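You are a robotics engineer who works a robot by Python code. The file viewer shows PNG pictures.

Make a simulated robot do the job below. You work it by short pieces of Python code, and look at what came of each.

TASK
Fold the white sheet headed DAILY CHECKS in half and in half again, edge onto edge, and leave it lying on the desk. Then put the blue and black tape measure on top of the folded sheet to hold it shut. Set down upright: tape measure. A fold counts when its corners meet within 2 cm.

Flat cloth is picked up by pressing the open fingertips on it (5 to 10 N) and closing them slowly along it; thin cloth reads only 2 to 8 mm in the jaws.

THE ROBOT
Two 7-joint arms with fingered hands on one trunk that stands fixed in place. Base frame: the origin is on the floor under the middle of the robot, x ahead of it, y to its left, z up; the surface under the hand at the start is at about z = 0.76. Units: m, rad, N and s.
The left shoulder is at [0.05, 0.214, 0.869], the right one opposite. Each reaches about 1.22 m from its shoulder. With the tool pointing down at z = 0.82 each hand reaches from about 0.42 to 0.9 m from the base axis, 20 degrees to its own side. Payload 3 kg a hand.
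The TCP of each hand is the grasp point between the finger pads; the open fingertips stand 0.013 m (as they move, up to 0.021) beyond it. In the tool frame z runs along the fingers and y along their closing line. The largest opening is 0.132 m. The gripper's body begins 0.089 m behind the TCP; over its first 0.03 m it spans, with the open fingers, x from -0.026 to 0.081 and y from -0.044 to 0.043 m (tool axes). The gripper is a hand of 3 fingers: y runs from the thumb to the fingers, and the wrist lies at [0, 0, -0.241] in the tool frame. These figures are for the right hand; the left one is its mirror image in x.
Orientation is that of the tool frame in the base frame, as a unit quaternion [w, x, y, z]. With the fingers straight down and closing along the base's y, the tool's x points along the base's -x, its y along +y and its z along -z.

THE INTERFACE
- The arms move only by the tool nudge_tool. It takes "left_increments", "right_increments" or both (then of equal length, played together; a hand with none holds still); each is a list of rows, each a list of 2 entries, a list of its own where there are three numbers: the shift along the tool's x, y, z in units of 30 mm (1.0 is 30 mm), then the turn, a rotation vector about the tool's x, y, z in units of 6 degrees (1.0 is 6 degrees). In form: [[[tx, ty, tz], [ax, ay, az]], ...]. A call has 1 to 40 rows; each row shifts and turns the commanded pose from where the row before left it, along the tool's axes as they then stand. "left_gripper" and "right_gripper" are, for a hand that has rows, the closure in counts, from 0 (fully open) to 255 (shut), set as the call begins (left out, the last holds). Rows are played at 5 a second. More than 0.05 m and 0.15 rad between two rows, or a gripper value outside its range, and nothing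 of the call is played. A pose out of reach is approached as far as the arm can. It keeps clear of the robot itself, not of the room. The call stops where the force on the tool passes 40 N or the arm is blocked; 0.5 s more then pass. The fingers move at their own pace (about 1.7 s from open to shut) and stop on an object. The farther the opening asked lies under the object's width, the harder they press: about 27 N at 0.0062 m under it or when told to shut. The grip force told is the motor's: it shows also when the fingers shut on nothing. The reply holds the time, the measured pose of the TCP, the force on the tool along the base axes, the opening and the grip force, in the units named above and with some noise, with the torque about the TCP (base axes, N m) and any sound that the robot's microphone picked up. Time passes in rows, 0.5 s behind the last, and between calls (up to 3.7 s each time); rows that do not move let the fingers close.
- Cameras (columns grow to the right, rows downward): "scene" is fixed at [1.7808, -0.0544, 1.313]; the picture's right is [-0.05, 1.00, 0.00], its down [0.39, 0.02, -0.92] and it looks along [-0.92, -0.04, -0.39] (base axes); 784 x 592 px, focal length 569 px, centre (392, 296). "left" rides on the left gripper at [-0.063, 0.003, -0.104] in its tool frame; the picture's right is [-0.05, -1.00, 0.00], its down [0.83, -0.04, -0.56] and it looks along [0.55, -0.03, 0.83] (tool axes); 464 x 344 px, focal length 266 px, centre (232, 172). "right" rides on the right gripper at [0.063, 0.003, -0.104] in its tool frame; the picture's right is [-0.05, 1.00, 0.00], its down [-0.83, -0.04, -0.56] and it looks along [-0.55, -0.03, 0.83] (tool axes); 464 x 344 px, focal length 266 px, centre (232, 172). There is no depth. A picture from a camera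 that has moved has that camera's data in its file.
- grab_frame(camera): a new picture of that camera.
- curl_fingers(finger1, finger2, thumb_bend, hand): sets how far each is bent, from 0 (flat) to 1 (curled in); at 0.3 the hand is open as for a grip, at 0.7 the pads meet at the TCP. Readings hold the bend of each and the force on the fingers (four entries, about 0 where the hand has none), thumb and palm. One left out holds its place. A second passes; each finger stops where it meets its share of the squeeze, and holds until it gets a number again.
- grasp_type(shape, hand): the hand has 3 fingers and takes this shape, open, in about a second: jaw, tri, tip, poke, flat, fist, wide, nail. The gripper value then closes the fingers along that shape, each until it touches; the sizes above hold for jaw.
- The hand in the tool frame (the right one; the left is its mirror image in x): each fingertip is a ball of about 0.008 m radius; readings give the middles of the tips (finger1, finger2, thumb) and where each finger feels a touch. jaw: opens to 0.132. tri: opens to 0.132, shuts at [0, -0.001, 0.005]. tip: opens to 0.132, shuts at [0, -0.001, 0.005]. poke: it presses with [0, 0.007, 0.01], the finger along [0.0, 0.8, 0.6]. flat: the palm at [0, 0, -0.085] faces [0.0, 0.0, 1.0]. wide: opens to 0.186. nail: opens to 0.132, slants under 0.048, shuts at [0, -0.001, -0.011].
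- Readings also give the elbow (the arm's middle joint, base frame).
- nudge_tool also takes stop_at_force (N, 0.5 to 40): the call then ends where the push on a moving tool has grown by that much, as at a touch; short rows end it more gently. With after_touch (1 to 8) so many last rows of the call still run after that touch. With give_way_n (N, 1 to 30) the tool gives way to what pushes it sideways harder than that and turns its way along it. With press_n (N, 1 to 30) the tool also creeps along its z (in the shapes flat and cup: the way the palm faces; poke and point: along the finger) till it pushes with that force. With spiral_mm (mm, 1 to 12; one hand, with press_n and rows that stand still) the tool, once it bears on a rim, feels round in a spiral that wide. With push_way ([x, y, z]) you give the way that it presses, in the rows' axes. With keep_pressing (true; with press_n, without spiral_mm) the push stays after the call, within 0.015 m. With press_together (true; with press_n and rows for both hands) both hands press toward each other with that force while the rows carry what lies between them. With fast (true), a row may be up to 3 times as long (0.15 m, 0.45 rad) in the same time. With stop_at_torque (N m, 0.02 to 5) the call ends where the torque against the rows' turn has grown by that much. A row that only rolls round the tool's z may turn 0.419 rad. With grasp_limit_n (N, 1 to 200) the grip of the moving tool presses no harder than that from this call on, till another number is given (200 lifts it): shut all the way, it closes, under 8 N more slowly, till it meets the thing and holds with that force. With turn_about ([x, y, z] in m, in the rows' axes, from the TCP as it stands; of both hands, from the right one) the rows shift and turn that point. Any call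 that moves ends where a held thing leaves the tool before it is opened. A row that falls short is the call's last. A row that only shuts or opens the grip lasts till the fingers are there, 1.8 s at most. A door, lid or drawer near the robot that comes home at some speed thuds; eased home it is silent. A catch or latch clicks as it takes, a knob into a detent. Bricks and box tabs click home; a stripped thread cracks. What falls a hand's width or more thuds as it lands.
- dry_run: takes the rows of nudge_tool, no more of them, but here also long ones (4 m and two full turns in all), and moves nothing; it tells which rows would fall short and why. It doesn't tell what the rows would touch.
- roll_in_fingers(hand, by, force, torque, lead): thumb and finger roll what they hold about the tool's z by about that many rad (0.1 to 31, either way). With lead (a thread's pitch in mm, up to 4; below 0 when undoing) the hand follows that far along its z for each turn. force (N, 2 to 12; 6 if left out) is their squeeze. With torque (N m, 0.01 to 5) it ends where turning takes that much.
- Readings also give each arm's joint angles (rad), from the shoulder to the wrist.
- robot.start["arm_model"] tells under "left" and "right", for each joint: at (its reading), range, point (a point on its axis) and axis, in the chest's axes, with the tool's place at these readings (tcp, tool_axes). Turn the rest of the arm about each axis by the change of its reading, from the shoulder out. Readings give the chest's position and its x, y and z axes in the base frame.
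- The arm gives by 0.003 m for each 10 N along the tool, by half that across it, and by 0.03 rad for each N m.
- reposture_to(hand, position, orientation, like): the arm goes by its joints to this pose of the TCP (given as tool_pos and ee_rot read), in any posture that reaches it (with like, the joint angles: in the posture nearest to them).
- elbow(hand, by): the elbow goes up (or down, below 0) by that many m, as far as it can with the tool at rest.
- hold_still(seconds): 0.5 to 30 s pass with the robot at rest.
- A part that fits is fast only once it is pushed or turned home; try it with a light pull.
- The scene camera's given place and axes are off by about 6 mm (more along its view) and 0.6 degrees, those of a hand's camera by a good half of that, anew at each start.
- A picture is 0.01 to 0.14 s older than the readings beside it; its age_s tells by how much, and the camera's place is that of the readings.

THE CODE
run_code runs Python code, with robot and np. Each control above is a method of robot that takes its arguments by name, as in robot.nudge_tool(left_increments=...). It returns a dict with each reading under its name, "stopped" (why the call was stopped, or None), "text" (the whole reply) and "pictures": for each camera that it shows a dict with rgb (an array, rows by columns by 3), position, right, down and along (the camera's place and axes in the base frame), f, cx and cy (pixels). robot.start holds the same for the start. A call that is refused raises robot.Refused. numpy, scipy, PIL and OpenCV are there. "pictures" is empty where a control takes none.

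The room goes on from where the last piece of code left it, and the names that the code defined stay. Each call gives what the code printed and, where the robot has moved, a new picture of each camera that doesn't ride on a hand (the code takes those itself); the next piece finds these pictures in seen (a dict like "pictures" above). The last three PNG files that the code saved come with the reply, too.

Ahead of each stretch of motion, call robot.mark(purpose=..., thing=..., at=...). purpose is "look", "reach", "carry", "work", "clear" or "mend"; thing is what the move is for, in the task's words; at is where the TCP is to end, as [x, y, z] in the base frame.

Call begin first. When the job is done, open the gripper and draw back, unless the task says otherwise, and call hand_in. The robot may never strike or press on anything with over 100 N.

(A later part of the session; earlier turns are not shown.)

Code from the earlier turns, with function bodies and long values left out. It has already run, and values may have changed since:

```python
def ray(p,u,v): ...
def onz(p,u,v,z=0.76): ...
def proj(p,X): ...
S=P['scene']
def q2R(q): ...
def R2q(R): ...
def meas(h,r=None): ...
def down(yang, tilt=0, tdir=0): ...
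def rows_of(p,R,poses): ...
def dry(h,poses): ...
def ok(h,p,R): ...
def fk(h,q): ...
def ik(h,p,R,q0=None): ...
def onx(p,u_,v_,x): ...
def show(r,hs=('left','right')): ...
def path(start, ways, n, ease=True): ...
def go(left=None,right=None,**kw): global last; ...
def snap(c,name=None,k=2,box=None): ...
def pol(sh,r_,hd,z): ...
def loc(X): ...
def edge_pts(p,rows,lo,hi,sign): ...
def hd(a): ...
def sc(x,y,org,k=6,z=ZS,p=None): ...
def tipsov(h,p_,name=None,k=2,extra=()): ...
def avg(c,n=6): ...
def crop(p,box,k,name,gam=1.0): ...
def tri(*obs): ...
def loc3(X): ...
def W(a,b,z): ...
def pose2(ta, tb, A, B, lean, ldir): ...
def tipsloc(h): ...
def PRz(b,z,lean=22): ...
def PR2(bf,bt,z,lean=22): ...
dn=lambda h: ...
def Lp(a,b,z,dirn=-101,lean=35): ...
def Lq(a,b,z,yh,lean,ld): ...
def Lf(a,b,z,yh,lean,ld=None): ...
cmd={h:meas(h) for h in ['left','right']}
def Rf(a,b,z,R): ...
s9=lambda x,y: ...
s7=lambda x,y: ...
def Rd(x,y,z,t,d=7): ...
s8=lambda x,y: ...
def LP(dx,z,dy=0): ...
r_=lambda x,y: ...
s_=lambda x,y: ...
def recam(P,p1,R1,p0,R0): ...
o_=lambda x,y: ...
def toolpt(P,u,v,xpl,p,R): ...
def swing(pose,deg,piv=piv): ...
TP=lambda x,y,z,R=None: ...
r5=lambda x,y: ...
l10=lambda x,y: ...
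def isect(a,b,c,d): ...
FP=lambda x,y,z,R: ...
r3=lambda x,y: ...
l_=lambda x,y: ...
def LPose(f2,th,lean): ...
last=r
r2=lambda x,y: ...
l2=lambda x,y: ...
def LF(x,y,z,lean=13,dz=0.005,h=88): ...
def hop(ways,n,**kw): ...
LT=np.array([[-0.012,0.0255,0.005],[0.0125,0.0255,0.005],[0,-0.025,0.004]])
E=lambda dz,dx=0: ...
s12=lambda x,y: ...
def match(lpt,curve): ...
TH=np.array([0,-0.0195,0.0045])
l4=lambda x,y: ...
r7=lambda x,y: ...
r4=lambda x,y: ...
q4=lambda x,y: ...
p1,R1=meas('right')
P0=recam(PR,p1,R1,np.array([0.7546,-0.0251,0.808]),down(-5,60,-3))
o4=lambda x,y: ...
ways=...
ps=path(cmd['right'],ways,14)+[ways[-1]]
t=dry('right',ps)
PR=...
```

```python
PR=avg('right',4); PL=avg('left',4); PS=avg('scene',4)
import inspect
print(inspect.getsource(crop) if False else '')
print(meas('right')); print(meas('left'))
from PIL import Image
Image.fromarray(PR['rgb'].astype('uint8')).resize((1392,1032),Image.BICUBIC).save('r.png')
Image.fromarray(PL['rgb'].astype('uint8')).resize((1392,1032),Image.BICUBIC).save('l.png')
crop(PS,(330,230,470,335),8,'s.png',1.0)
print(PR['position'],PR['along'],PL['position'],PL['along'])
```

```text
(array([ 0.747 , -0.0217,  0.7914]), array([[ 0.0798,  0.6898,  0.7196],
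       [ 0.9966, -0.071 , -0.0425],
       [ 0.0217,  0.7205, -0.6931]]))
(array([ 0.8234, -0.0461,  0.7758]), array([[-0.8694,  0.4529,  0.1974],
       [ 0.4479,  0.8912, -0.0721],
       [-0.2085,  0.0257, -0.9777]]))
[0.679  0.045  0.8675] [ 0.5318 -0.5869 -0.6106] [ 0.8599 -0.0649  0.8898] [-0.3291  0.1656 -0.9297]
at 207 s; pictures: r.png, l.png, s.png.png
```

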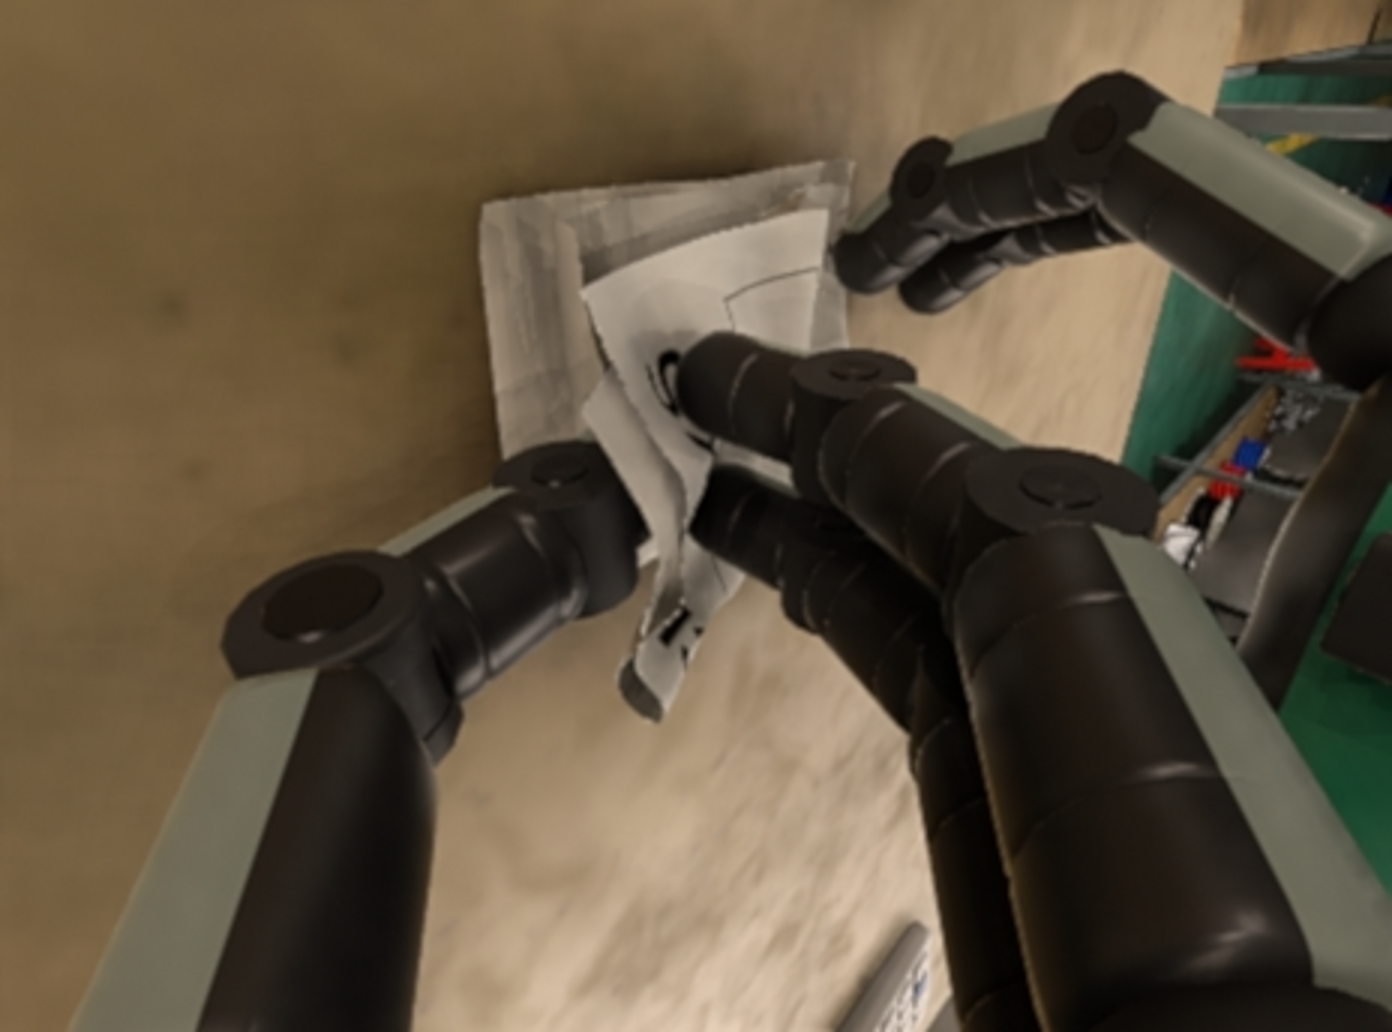

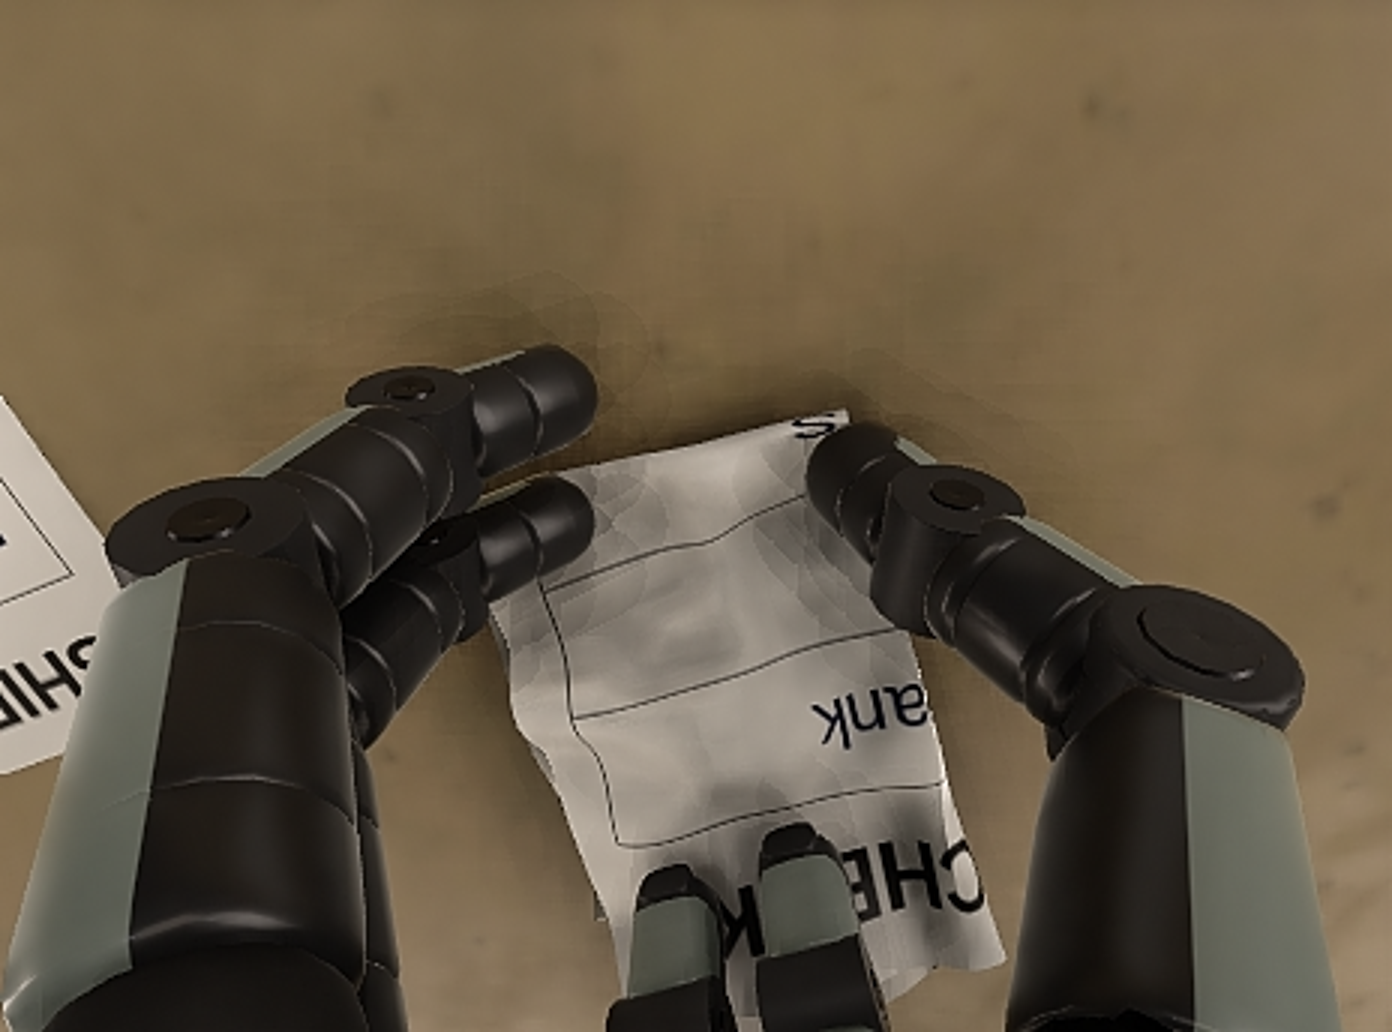

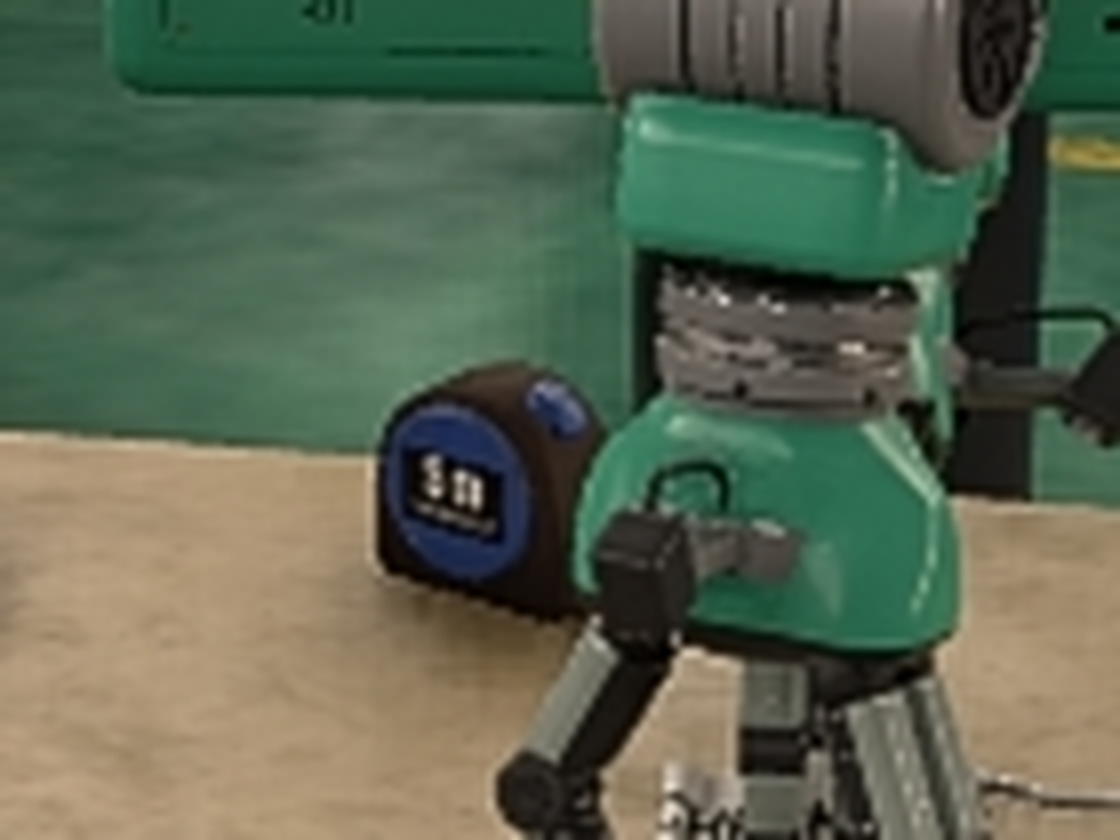

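```python
PR=avg('right',8)
crop(PR,(150,40,300,170),9,'r',1.0)
crop(PS,(340,300,450,390),10,'s',1.0)
for px in [(161,68),(190,74),(194,97),(284,54),(167,150),(195,135),(275,70),(215,185)]:
    print(px, np.round(onz(PR,px[0],px[1],0.763),4), np.round(onz(PR,px[0],px[1],0.775),4), np.round(onz(PR,px[0],px[1],0.79),4))
```

```text
(161, 68) [0.7398 0.0181 0.763 ] [0.7328 0.0211 0.775 ] [0.7241 0.025  0.79  ]
(190, 74) [0.7538 0.0114 0.763 ] [0.7452 0.0153 0.775 ] [0.7344 0.0201 0.79  ]
(194, 97) [0.7532 0.0006 0.763 ] [0.7447 0.0057 0.775 ] [0.734  0.0121 0.79  ]
(284, 54) [0.8285 0.0018 0.763 ] [0.8113 0.0068 0.775 ] [0.7899 0.013  0.79  ]
(167, 150) [ 0.731 -0.018  0.763] [ 0.7251 -0.0107  0.775 ] [ 0.7176 -0.0017  0.79  ]
(195, 135) [ 0.7488 -0.0182  0.763 ] [ 0.7408 -0.011   0.775 ] [ 0.7307 -0.0019  0.79  ]
(275, 70) [ 0.8186 -0.0053  0.763 ] [0.8026 0.0005 0.775 ] [0.7825 0.0077 0.79  ]
(215, 185) [ 0.7547 -0.0559  0.763 ] [ 0.746  -0.0443  0.775 ] [ 0.7351 -0.0298  0.79  ]
at 207 s; pictures: r.png, s.png
```

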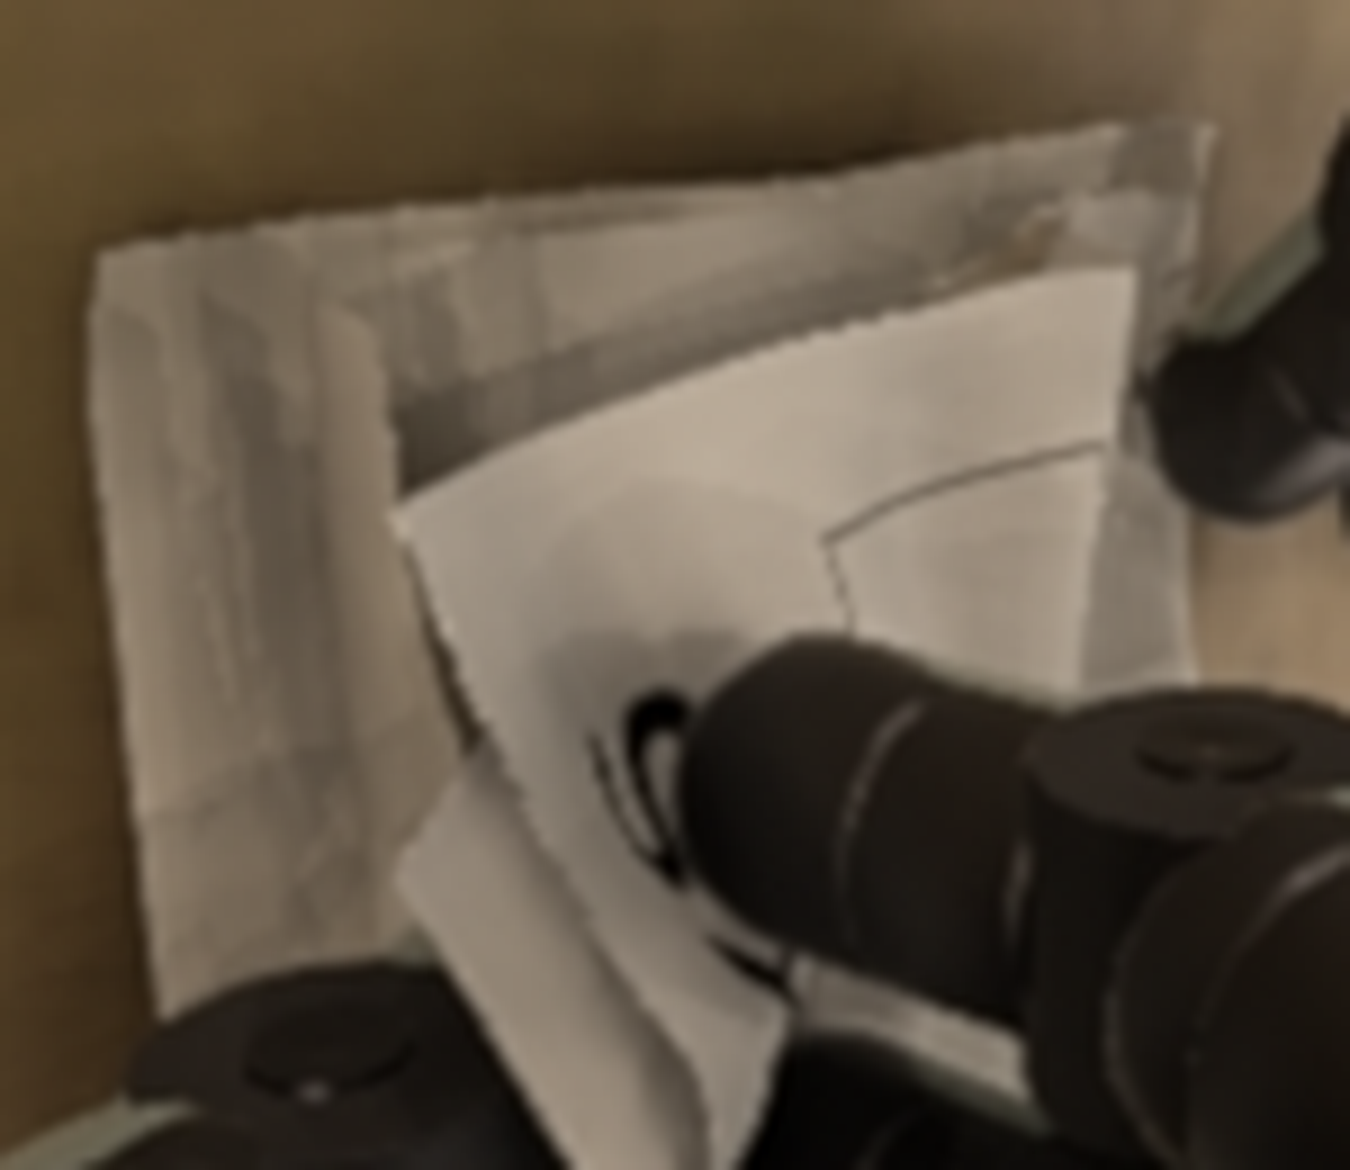

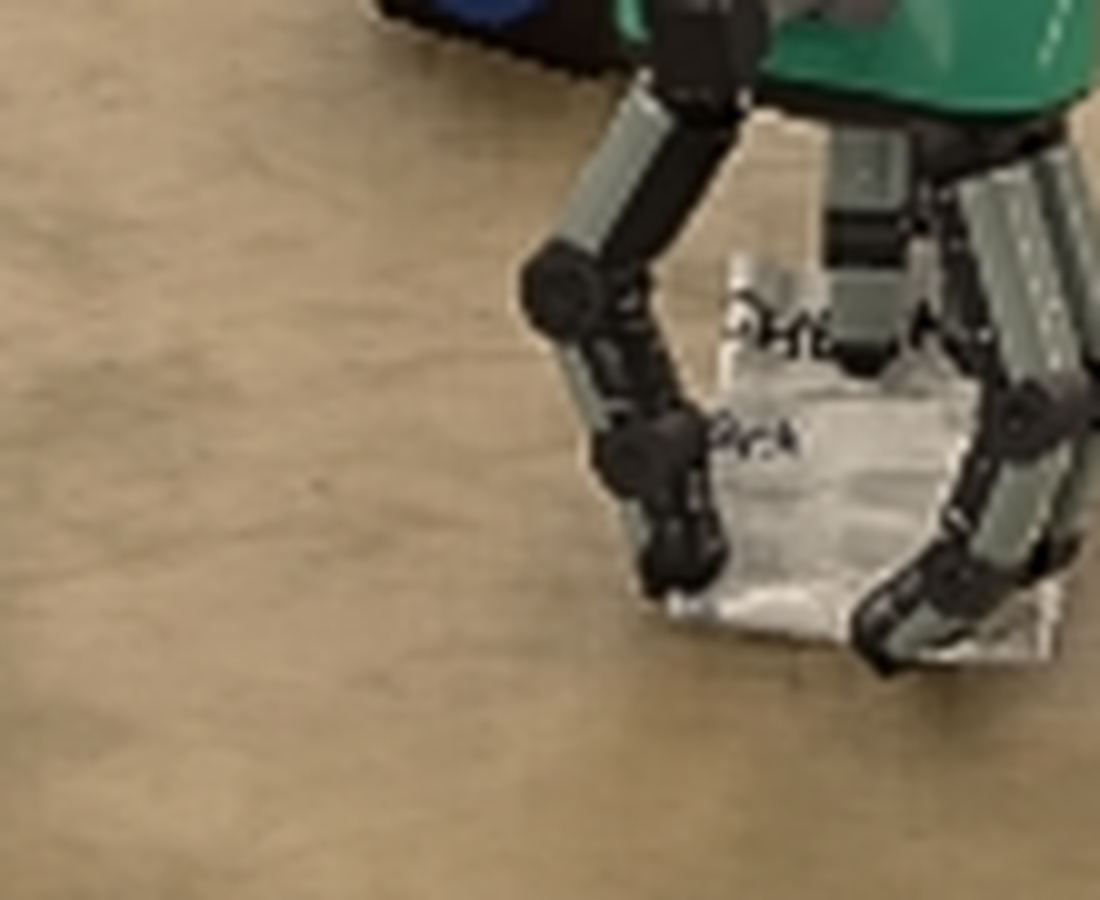

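```python
crop(S,(365,260,425,320),16,'t',0.7)
print(tri((PR,220,240),(PL,334,321)))
print(tri((PR,207,226),(PL,312,324)))
print(tri((PR,275,70),(PL,172,242)))
print({k:v for k,v in last.items() if k not in('text','pictures')})
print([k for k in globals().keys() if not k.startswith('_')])
Image.fromarray(S['rgb'].astype('uint8')).resize((1568,1184),Image.BICUBIC).save('s0.png')
```

```text
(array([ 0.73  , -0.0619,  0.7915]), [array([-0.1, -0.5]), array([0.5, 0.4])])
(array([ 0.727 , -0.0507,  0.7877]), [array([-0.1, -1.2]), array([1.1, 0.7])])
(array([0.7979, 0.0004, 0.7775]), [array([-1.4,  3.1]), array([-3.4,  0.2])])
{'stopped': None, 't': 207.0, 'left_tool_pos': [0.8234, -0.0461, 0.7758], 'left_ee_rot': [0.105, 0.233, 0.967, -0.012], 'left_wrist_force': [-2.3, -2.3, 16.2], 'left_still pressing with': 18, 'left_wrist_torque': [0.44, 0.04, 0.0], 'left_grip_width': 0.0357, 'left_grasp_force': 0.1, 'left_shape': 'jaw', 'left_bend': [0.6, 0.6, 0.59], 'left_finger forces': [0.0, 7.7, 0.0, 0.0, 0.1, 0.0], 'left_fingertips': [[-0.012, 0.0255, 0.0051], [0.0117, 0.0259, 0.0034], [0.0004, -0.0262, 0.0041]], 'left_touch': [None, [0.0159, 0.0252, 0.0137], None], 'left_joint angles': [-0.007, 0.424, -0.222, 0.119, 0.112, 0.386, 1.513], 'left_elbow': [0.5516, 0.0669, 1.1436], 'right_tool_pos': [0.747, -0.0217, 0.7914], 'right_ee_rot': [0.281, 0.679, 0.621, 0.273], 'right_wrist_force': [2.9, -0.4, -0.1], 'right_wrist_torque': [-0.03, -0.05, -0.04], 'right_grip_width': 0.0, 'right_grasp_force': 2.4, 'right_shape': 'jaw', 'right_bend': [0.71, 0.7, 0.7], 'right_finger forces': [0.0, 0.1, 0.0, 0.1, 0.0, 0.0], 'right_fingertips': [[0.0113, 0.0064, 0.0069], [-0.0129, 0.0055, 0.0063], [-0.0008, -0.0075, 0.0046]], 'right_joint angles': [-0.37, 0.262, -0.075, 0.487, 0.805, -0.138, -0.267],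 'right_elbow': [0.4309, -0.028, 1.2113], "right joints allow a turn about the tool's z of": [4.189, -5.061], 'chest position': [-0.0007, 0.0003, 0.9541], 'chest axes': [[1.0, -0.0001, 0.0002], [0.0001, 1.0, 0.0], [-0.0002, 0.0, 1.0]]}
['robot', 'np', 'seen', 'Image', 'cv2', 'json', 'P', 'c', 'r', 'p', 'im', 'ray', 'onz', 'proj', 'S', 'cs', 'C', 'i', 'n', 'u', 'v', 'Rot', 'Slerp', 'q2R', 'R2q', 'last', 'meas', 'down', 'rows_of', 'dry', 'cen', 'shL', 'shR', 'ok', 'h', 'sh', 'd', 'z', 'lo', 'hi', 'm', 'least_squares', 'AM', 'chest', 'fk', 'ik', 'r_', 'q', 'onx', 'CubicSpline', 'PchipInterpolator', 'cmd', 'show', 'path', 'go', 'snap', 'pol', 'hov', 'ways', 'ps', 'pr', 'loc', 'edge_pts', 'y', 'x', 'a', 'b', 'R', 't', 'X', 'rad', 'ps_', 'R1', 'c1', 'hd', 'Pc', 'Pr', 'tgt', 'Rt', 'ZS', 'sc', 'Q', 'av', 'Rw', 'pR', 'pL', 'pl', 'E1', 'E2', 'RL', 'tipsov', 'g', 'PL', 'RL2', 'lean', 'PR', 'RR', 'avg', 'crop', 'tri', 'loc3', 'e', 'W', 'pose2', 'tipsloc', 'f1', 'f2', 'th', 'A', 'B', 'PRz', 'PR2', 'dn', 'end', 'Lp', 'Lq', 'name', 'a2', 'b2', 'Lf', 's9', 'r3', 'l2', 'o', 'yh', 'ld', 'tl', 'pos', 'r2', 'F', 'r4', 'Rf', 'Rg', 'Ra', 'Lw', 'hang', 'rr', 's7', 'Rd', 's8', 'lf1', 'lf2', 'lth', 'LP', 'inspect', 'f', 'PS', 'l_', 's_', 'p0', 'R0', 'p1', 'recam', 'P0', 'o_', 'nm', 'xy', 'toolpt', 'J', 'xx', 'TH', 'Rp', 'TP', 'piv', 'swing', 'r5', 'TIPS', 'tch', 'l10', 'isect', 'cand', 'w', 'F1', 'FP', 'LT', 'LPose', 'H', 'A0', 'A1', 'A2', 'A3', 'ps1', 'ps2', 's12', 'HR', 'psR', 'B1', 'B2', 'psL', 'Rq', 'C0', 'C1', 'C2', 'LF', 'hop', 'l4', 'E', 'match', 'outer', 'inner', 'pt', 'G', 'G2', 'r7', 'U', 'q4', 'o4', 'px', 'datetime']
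at 207 s; pictures: t.png, s0.png
```

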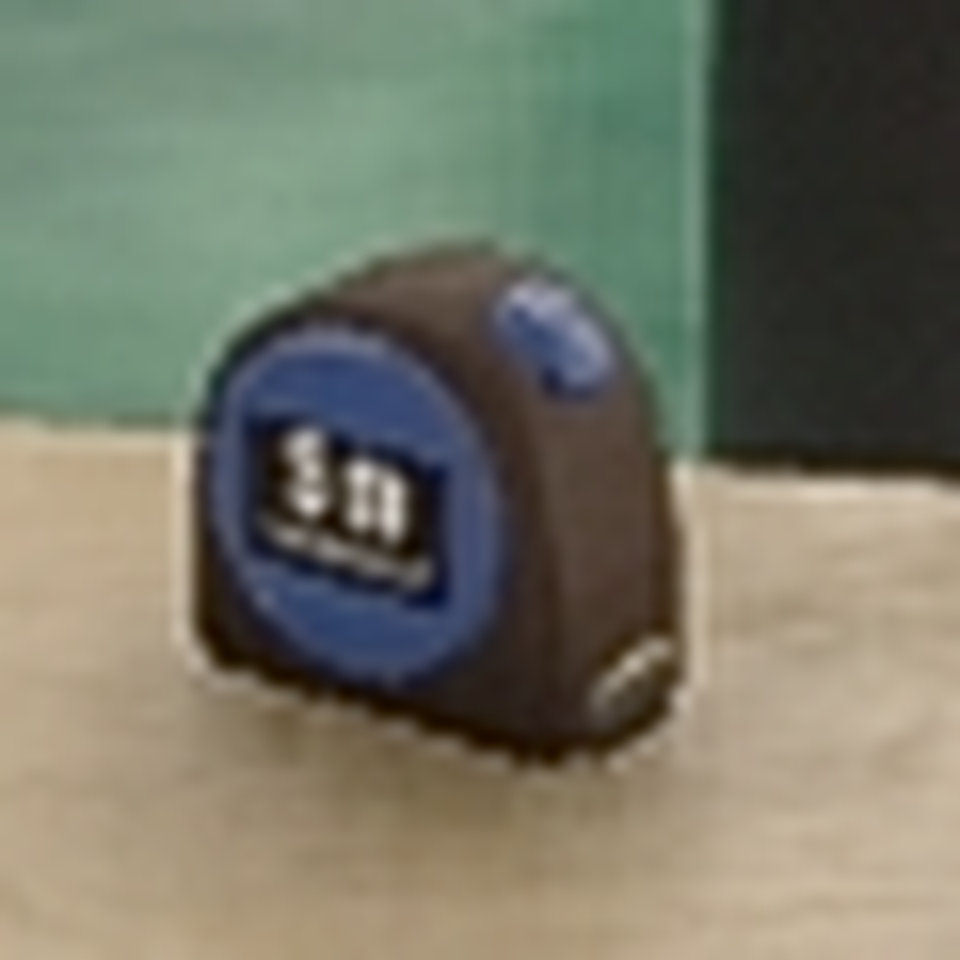

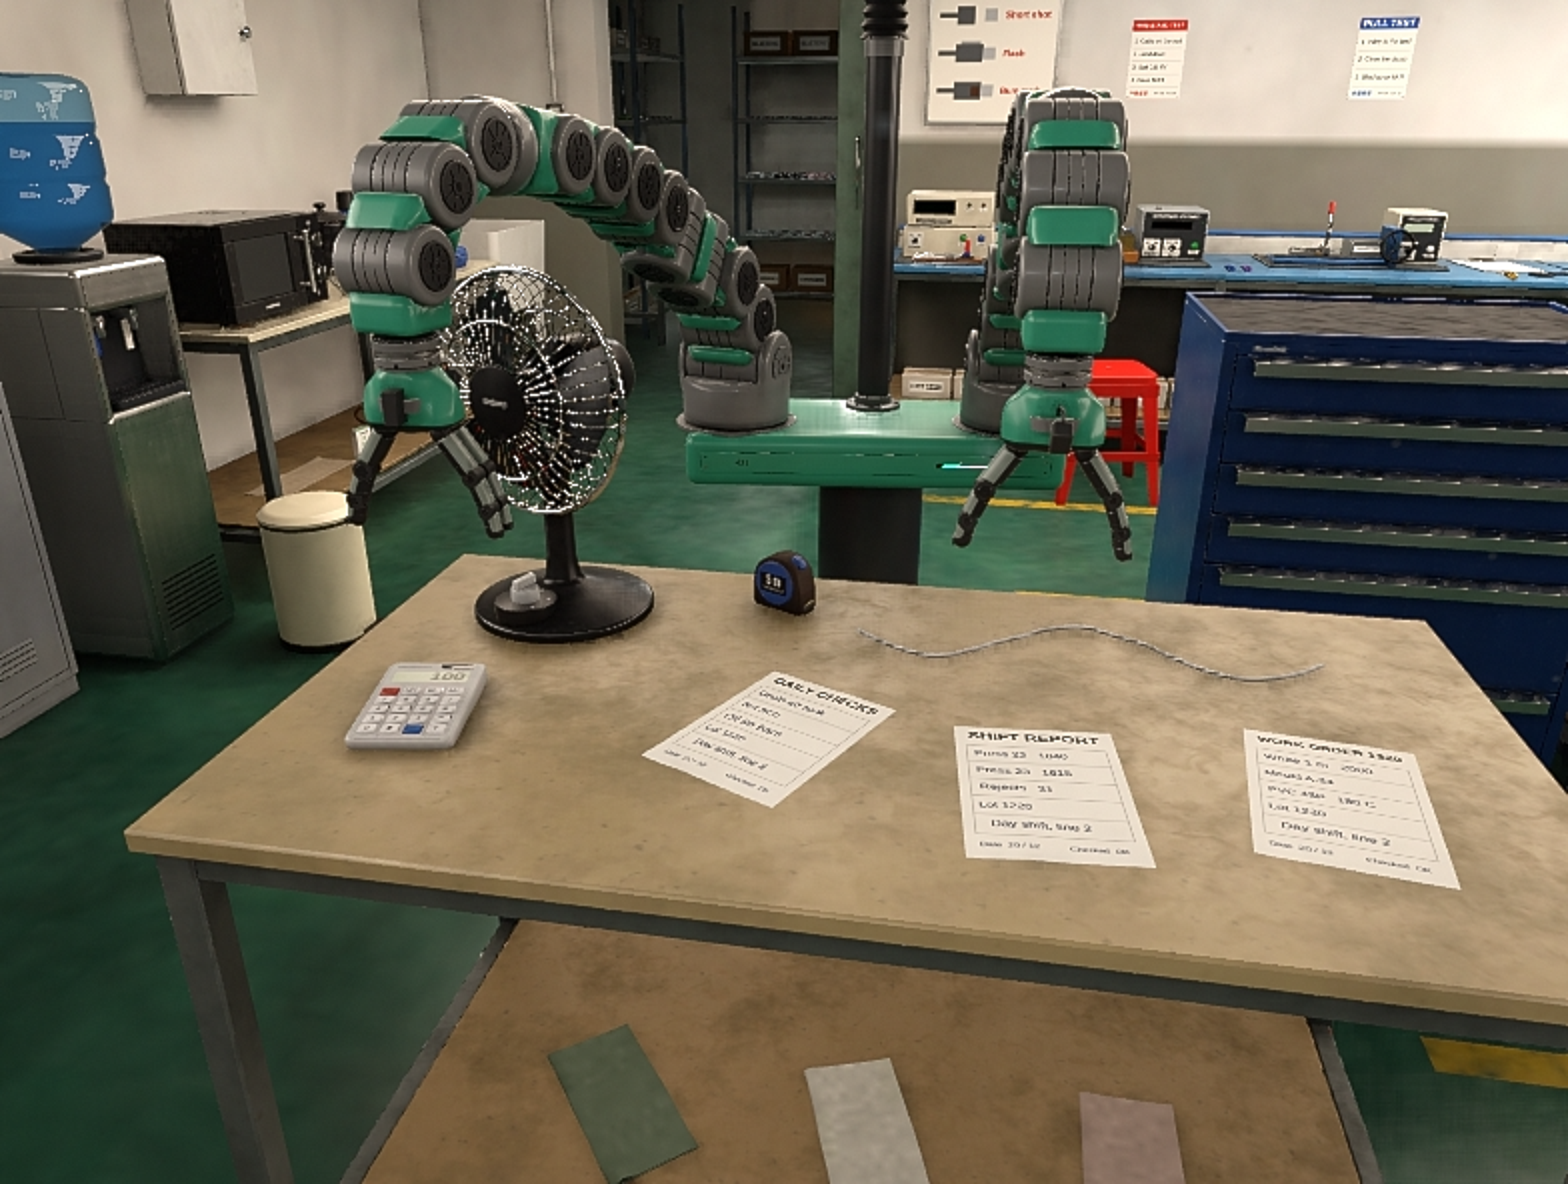

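```python
robot.mark(purpose='mend',thing='white sheet headed DAILY CHECKS',at=[0.745,-0.020,0.782])
print(cmd['right'][0])
ps=path(cmd['right'],[(np.array([0.745,-0.020,0.7825]),down(-5,44,-3))],5)
r=go(right=ps,stop_at_force=6)
show(r,['right'])
PR=avg('right',6); PL=avg('left',4)
crop(PR,(130,30,330,250),6,'r',1.0)
crop(PL,(140,120,360,344),5,'l',1.0)
```

```text
[ 0.7485 -0.021   0.793 ]
t 208.5 stopped None
right pos [0.7445, -0.0209, 0.7821] F [3.0, -0.7, 0.8] T [-0.02, -0.05, 0.04] w 0.0 g 2.8 ff [0.0, 0.0, 0.0, 0.1, 0.0, 0.0]
  tips [[0.7548, -0.0104, 0.7818], [0.752, -0.0339, 0.7805], [0.7422, -0.0213, 0.7736]] bend [0.71, 0.7, 0.7]
t 208.5 stopped None
right pos [0.7445, -0.0209, 0.7821] F [3.0, -0.7, 0.8] T [-0.02, -0.05, 0.04] w 0.0 g 2.8 ff [0.0, 0.0, 0.0, 0.1, 0.0, 0.0]
  tips [[0.7548, -0.0104, 0.7818], [0.752, -0.0339, 0.7805], [0.7422, -0.0213, 0.7736]] bend [0.71, 0.7, 0.7]
at 208 s; pictures: scene, r.png, l.png
```

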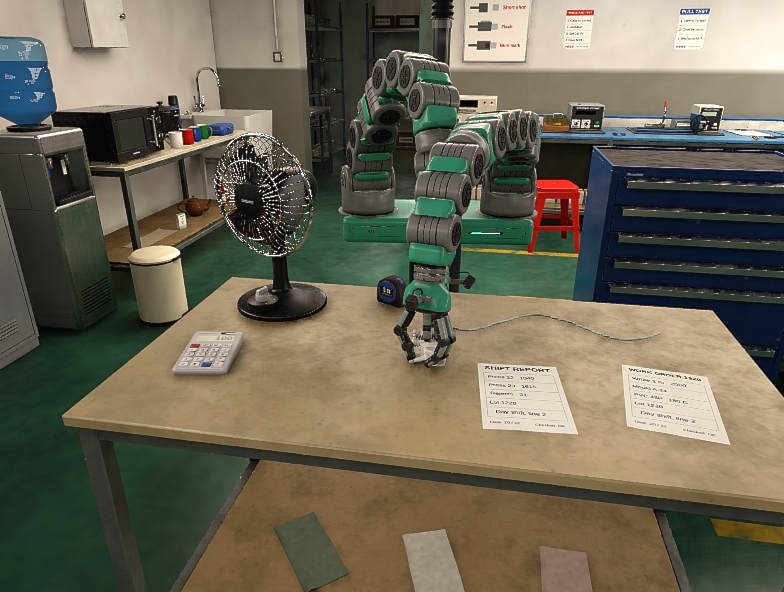

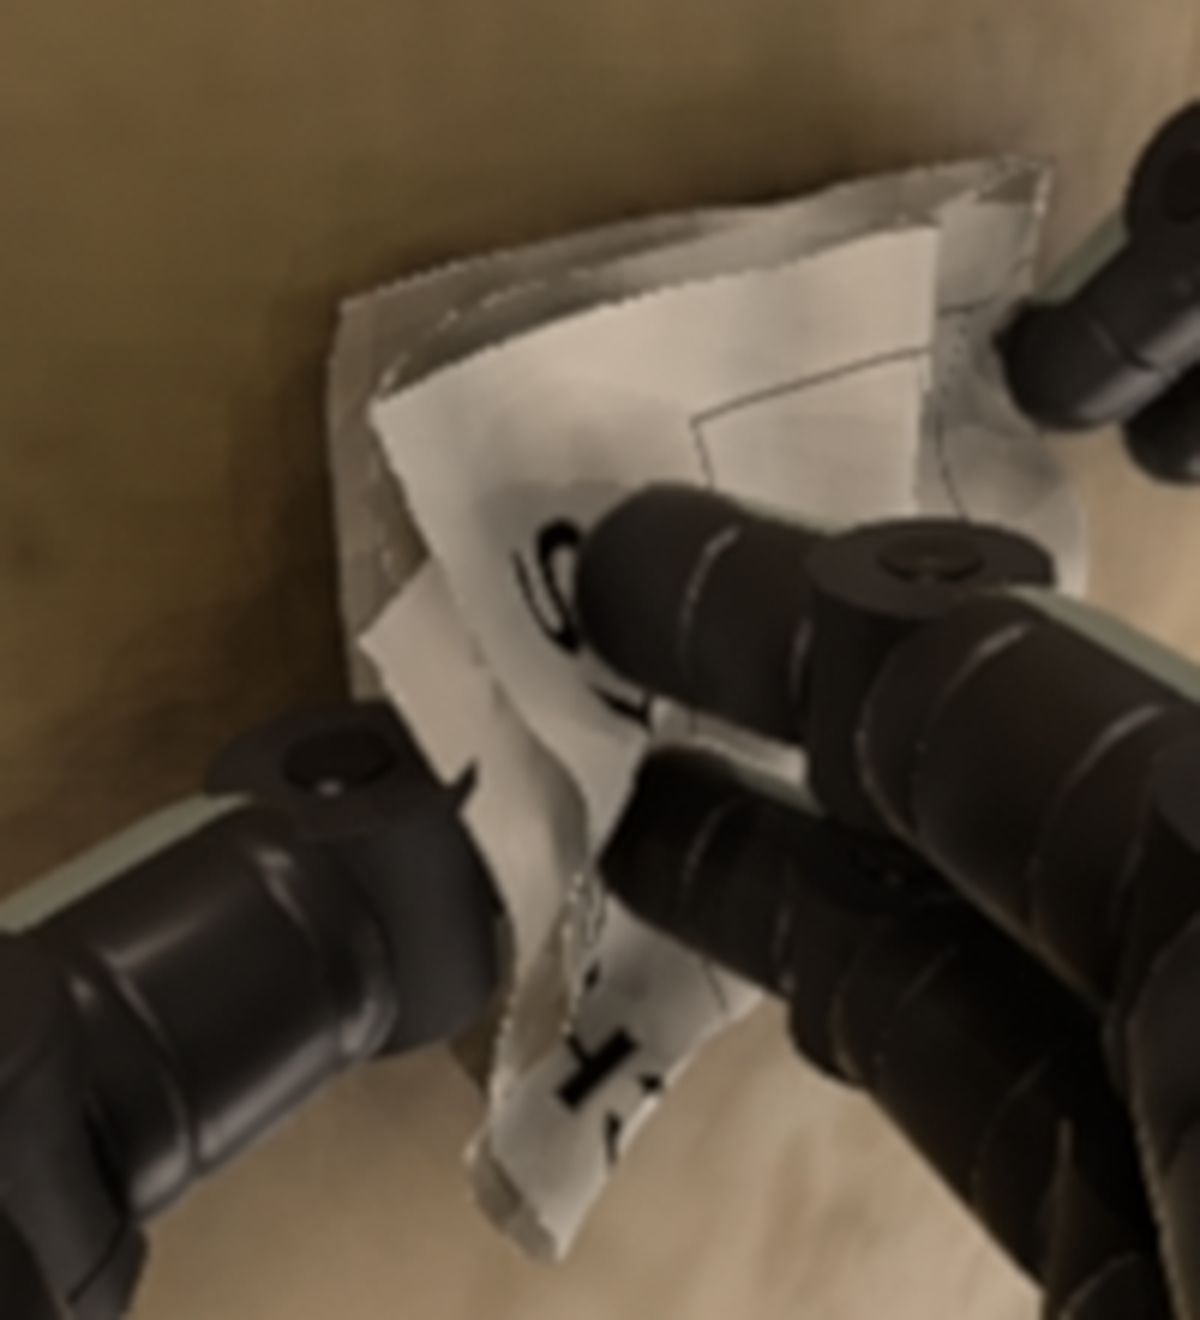

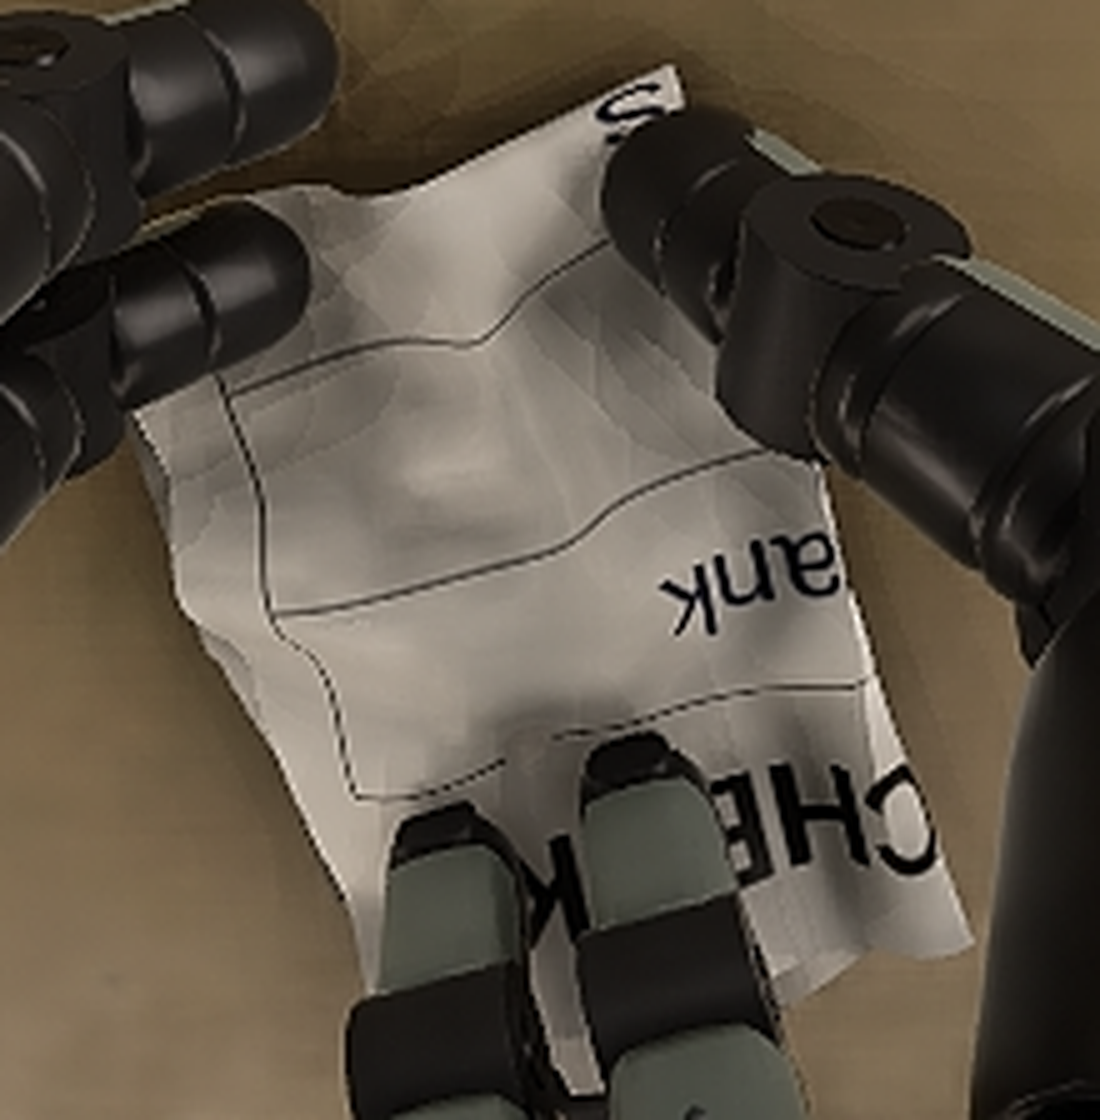

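```python
show(last,['left'])
for nm,px,zs in [('foot',(186.7,80.5),[0.763]),('hinge open',(305,56.7),[0.763,0.766]),('leaf',(193,95),[0.765,0.77]),('outer',(191.7,97.5),[0.778,0.783,0.788]),('inner',(190,137),[0.778,0.783,0.788])]:
    print(nm,[np.round(onz(PR,px[0],px[1],z),4).tolist() for z in zs])
print(tri((PR,223,239.5),(PL,334.5,308.5)))
print('hinge crease end',onz(PL,275,133,0.765), onz(PL,275,133,0.77))
print(robot.mark.__doc__)
import dis
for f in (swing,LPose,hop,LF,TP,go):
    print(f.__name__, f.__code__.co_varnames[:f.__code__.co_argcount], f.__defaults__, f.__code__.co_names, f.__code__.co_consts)
print(LT,TH)
```

```text
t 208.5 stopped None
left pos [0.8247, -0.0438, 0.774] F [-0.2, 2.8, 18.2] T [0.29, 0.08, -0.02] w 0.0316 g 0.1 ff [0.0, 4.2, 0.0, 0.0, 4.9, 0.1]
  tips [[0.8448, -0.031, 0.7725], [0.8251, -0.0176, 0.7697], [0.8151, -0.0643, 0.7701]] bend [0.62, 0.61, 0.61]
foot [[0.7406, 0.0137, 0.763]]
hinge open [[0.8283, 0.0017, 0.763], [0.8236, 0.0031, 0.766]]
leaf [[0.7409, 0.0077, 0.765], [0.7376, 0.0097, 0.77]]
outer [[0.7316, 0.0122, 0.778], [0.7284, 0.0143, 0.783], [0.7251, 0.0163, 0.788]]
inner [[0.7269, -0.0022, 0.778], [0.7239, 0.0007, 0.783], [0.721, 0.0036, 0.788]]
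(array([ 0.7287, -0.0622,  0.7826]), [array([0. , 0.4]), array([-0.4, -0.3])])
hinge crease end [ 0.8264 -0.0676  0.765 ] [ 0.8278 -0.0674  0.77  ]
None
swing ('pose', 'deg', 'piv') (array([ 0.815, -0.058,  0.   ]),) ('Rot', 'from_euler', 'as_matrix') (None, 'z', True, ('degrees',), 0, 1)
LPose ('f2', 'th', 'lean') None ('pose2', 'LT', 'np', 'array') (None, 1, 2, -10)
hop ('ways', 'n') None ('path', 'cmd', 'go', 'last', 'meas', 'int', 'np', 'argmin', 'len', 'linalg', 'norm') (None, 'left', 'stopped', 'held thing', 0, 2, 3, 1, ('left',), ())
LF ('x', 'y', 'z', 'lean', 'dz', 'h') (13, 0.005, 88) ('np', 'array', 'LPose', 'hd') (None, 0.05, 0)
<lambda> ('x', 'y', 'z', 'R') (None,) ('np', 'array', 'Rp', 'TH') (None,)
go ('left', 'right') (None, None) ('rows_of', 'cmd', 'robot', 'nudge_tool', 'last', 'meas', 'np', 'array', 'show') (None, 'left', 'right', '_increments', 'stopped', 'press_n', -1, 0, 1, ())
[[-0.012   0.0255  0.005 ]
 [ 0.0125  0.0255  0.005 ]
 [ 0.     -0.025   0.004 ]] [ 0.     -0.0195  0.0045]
at 208 s; pictures: none, as the robot has not moved
```

```python
pv=np.array([0.826,-0.068,0.])
e=swing(cmd['right'],-6,pv); e=(e[0]+0.0055*hd(-10)+np.array([0,0,0.0003]),e[1])
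print(e[0])
robot.mark(purpose='work',thing='white sheet headed DAILY CHECKS',at=e[0].round(3).tolist())
ps=path(cmd['right'],[e],7)
r=go(right=ps,stop_at_force=8,grasp_limit_n=6)
PR=avg('right',6); PL=avg('left',4)
crop(PR,(130,30,330,250),6,'r',1.0)
crop(PL,(140,120,360,344),5,'l',1.0)
```

```text
[ 0.7559 -0.0128  0.7828]
t 211.9 stopped None
right pos [0.7533, -0.0126, 0.7821] F [-0.7, -1.4, 0.3] T [0.0, -0.03, -0.02] w 0.0 g 5.8 ff [0.0, 0.0, 0.0, 0.0, 0.0, 0.1]
  tips [[0.7646, -0.0031, 0.7818], [0.7594, -0.0262, 0.7812], [0.7524, -0.0124, 0.7743]] bend [0.71, 0.71, 0.7]
at 212 s; pictures: scene, r.png, l.png
```

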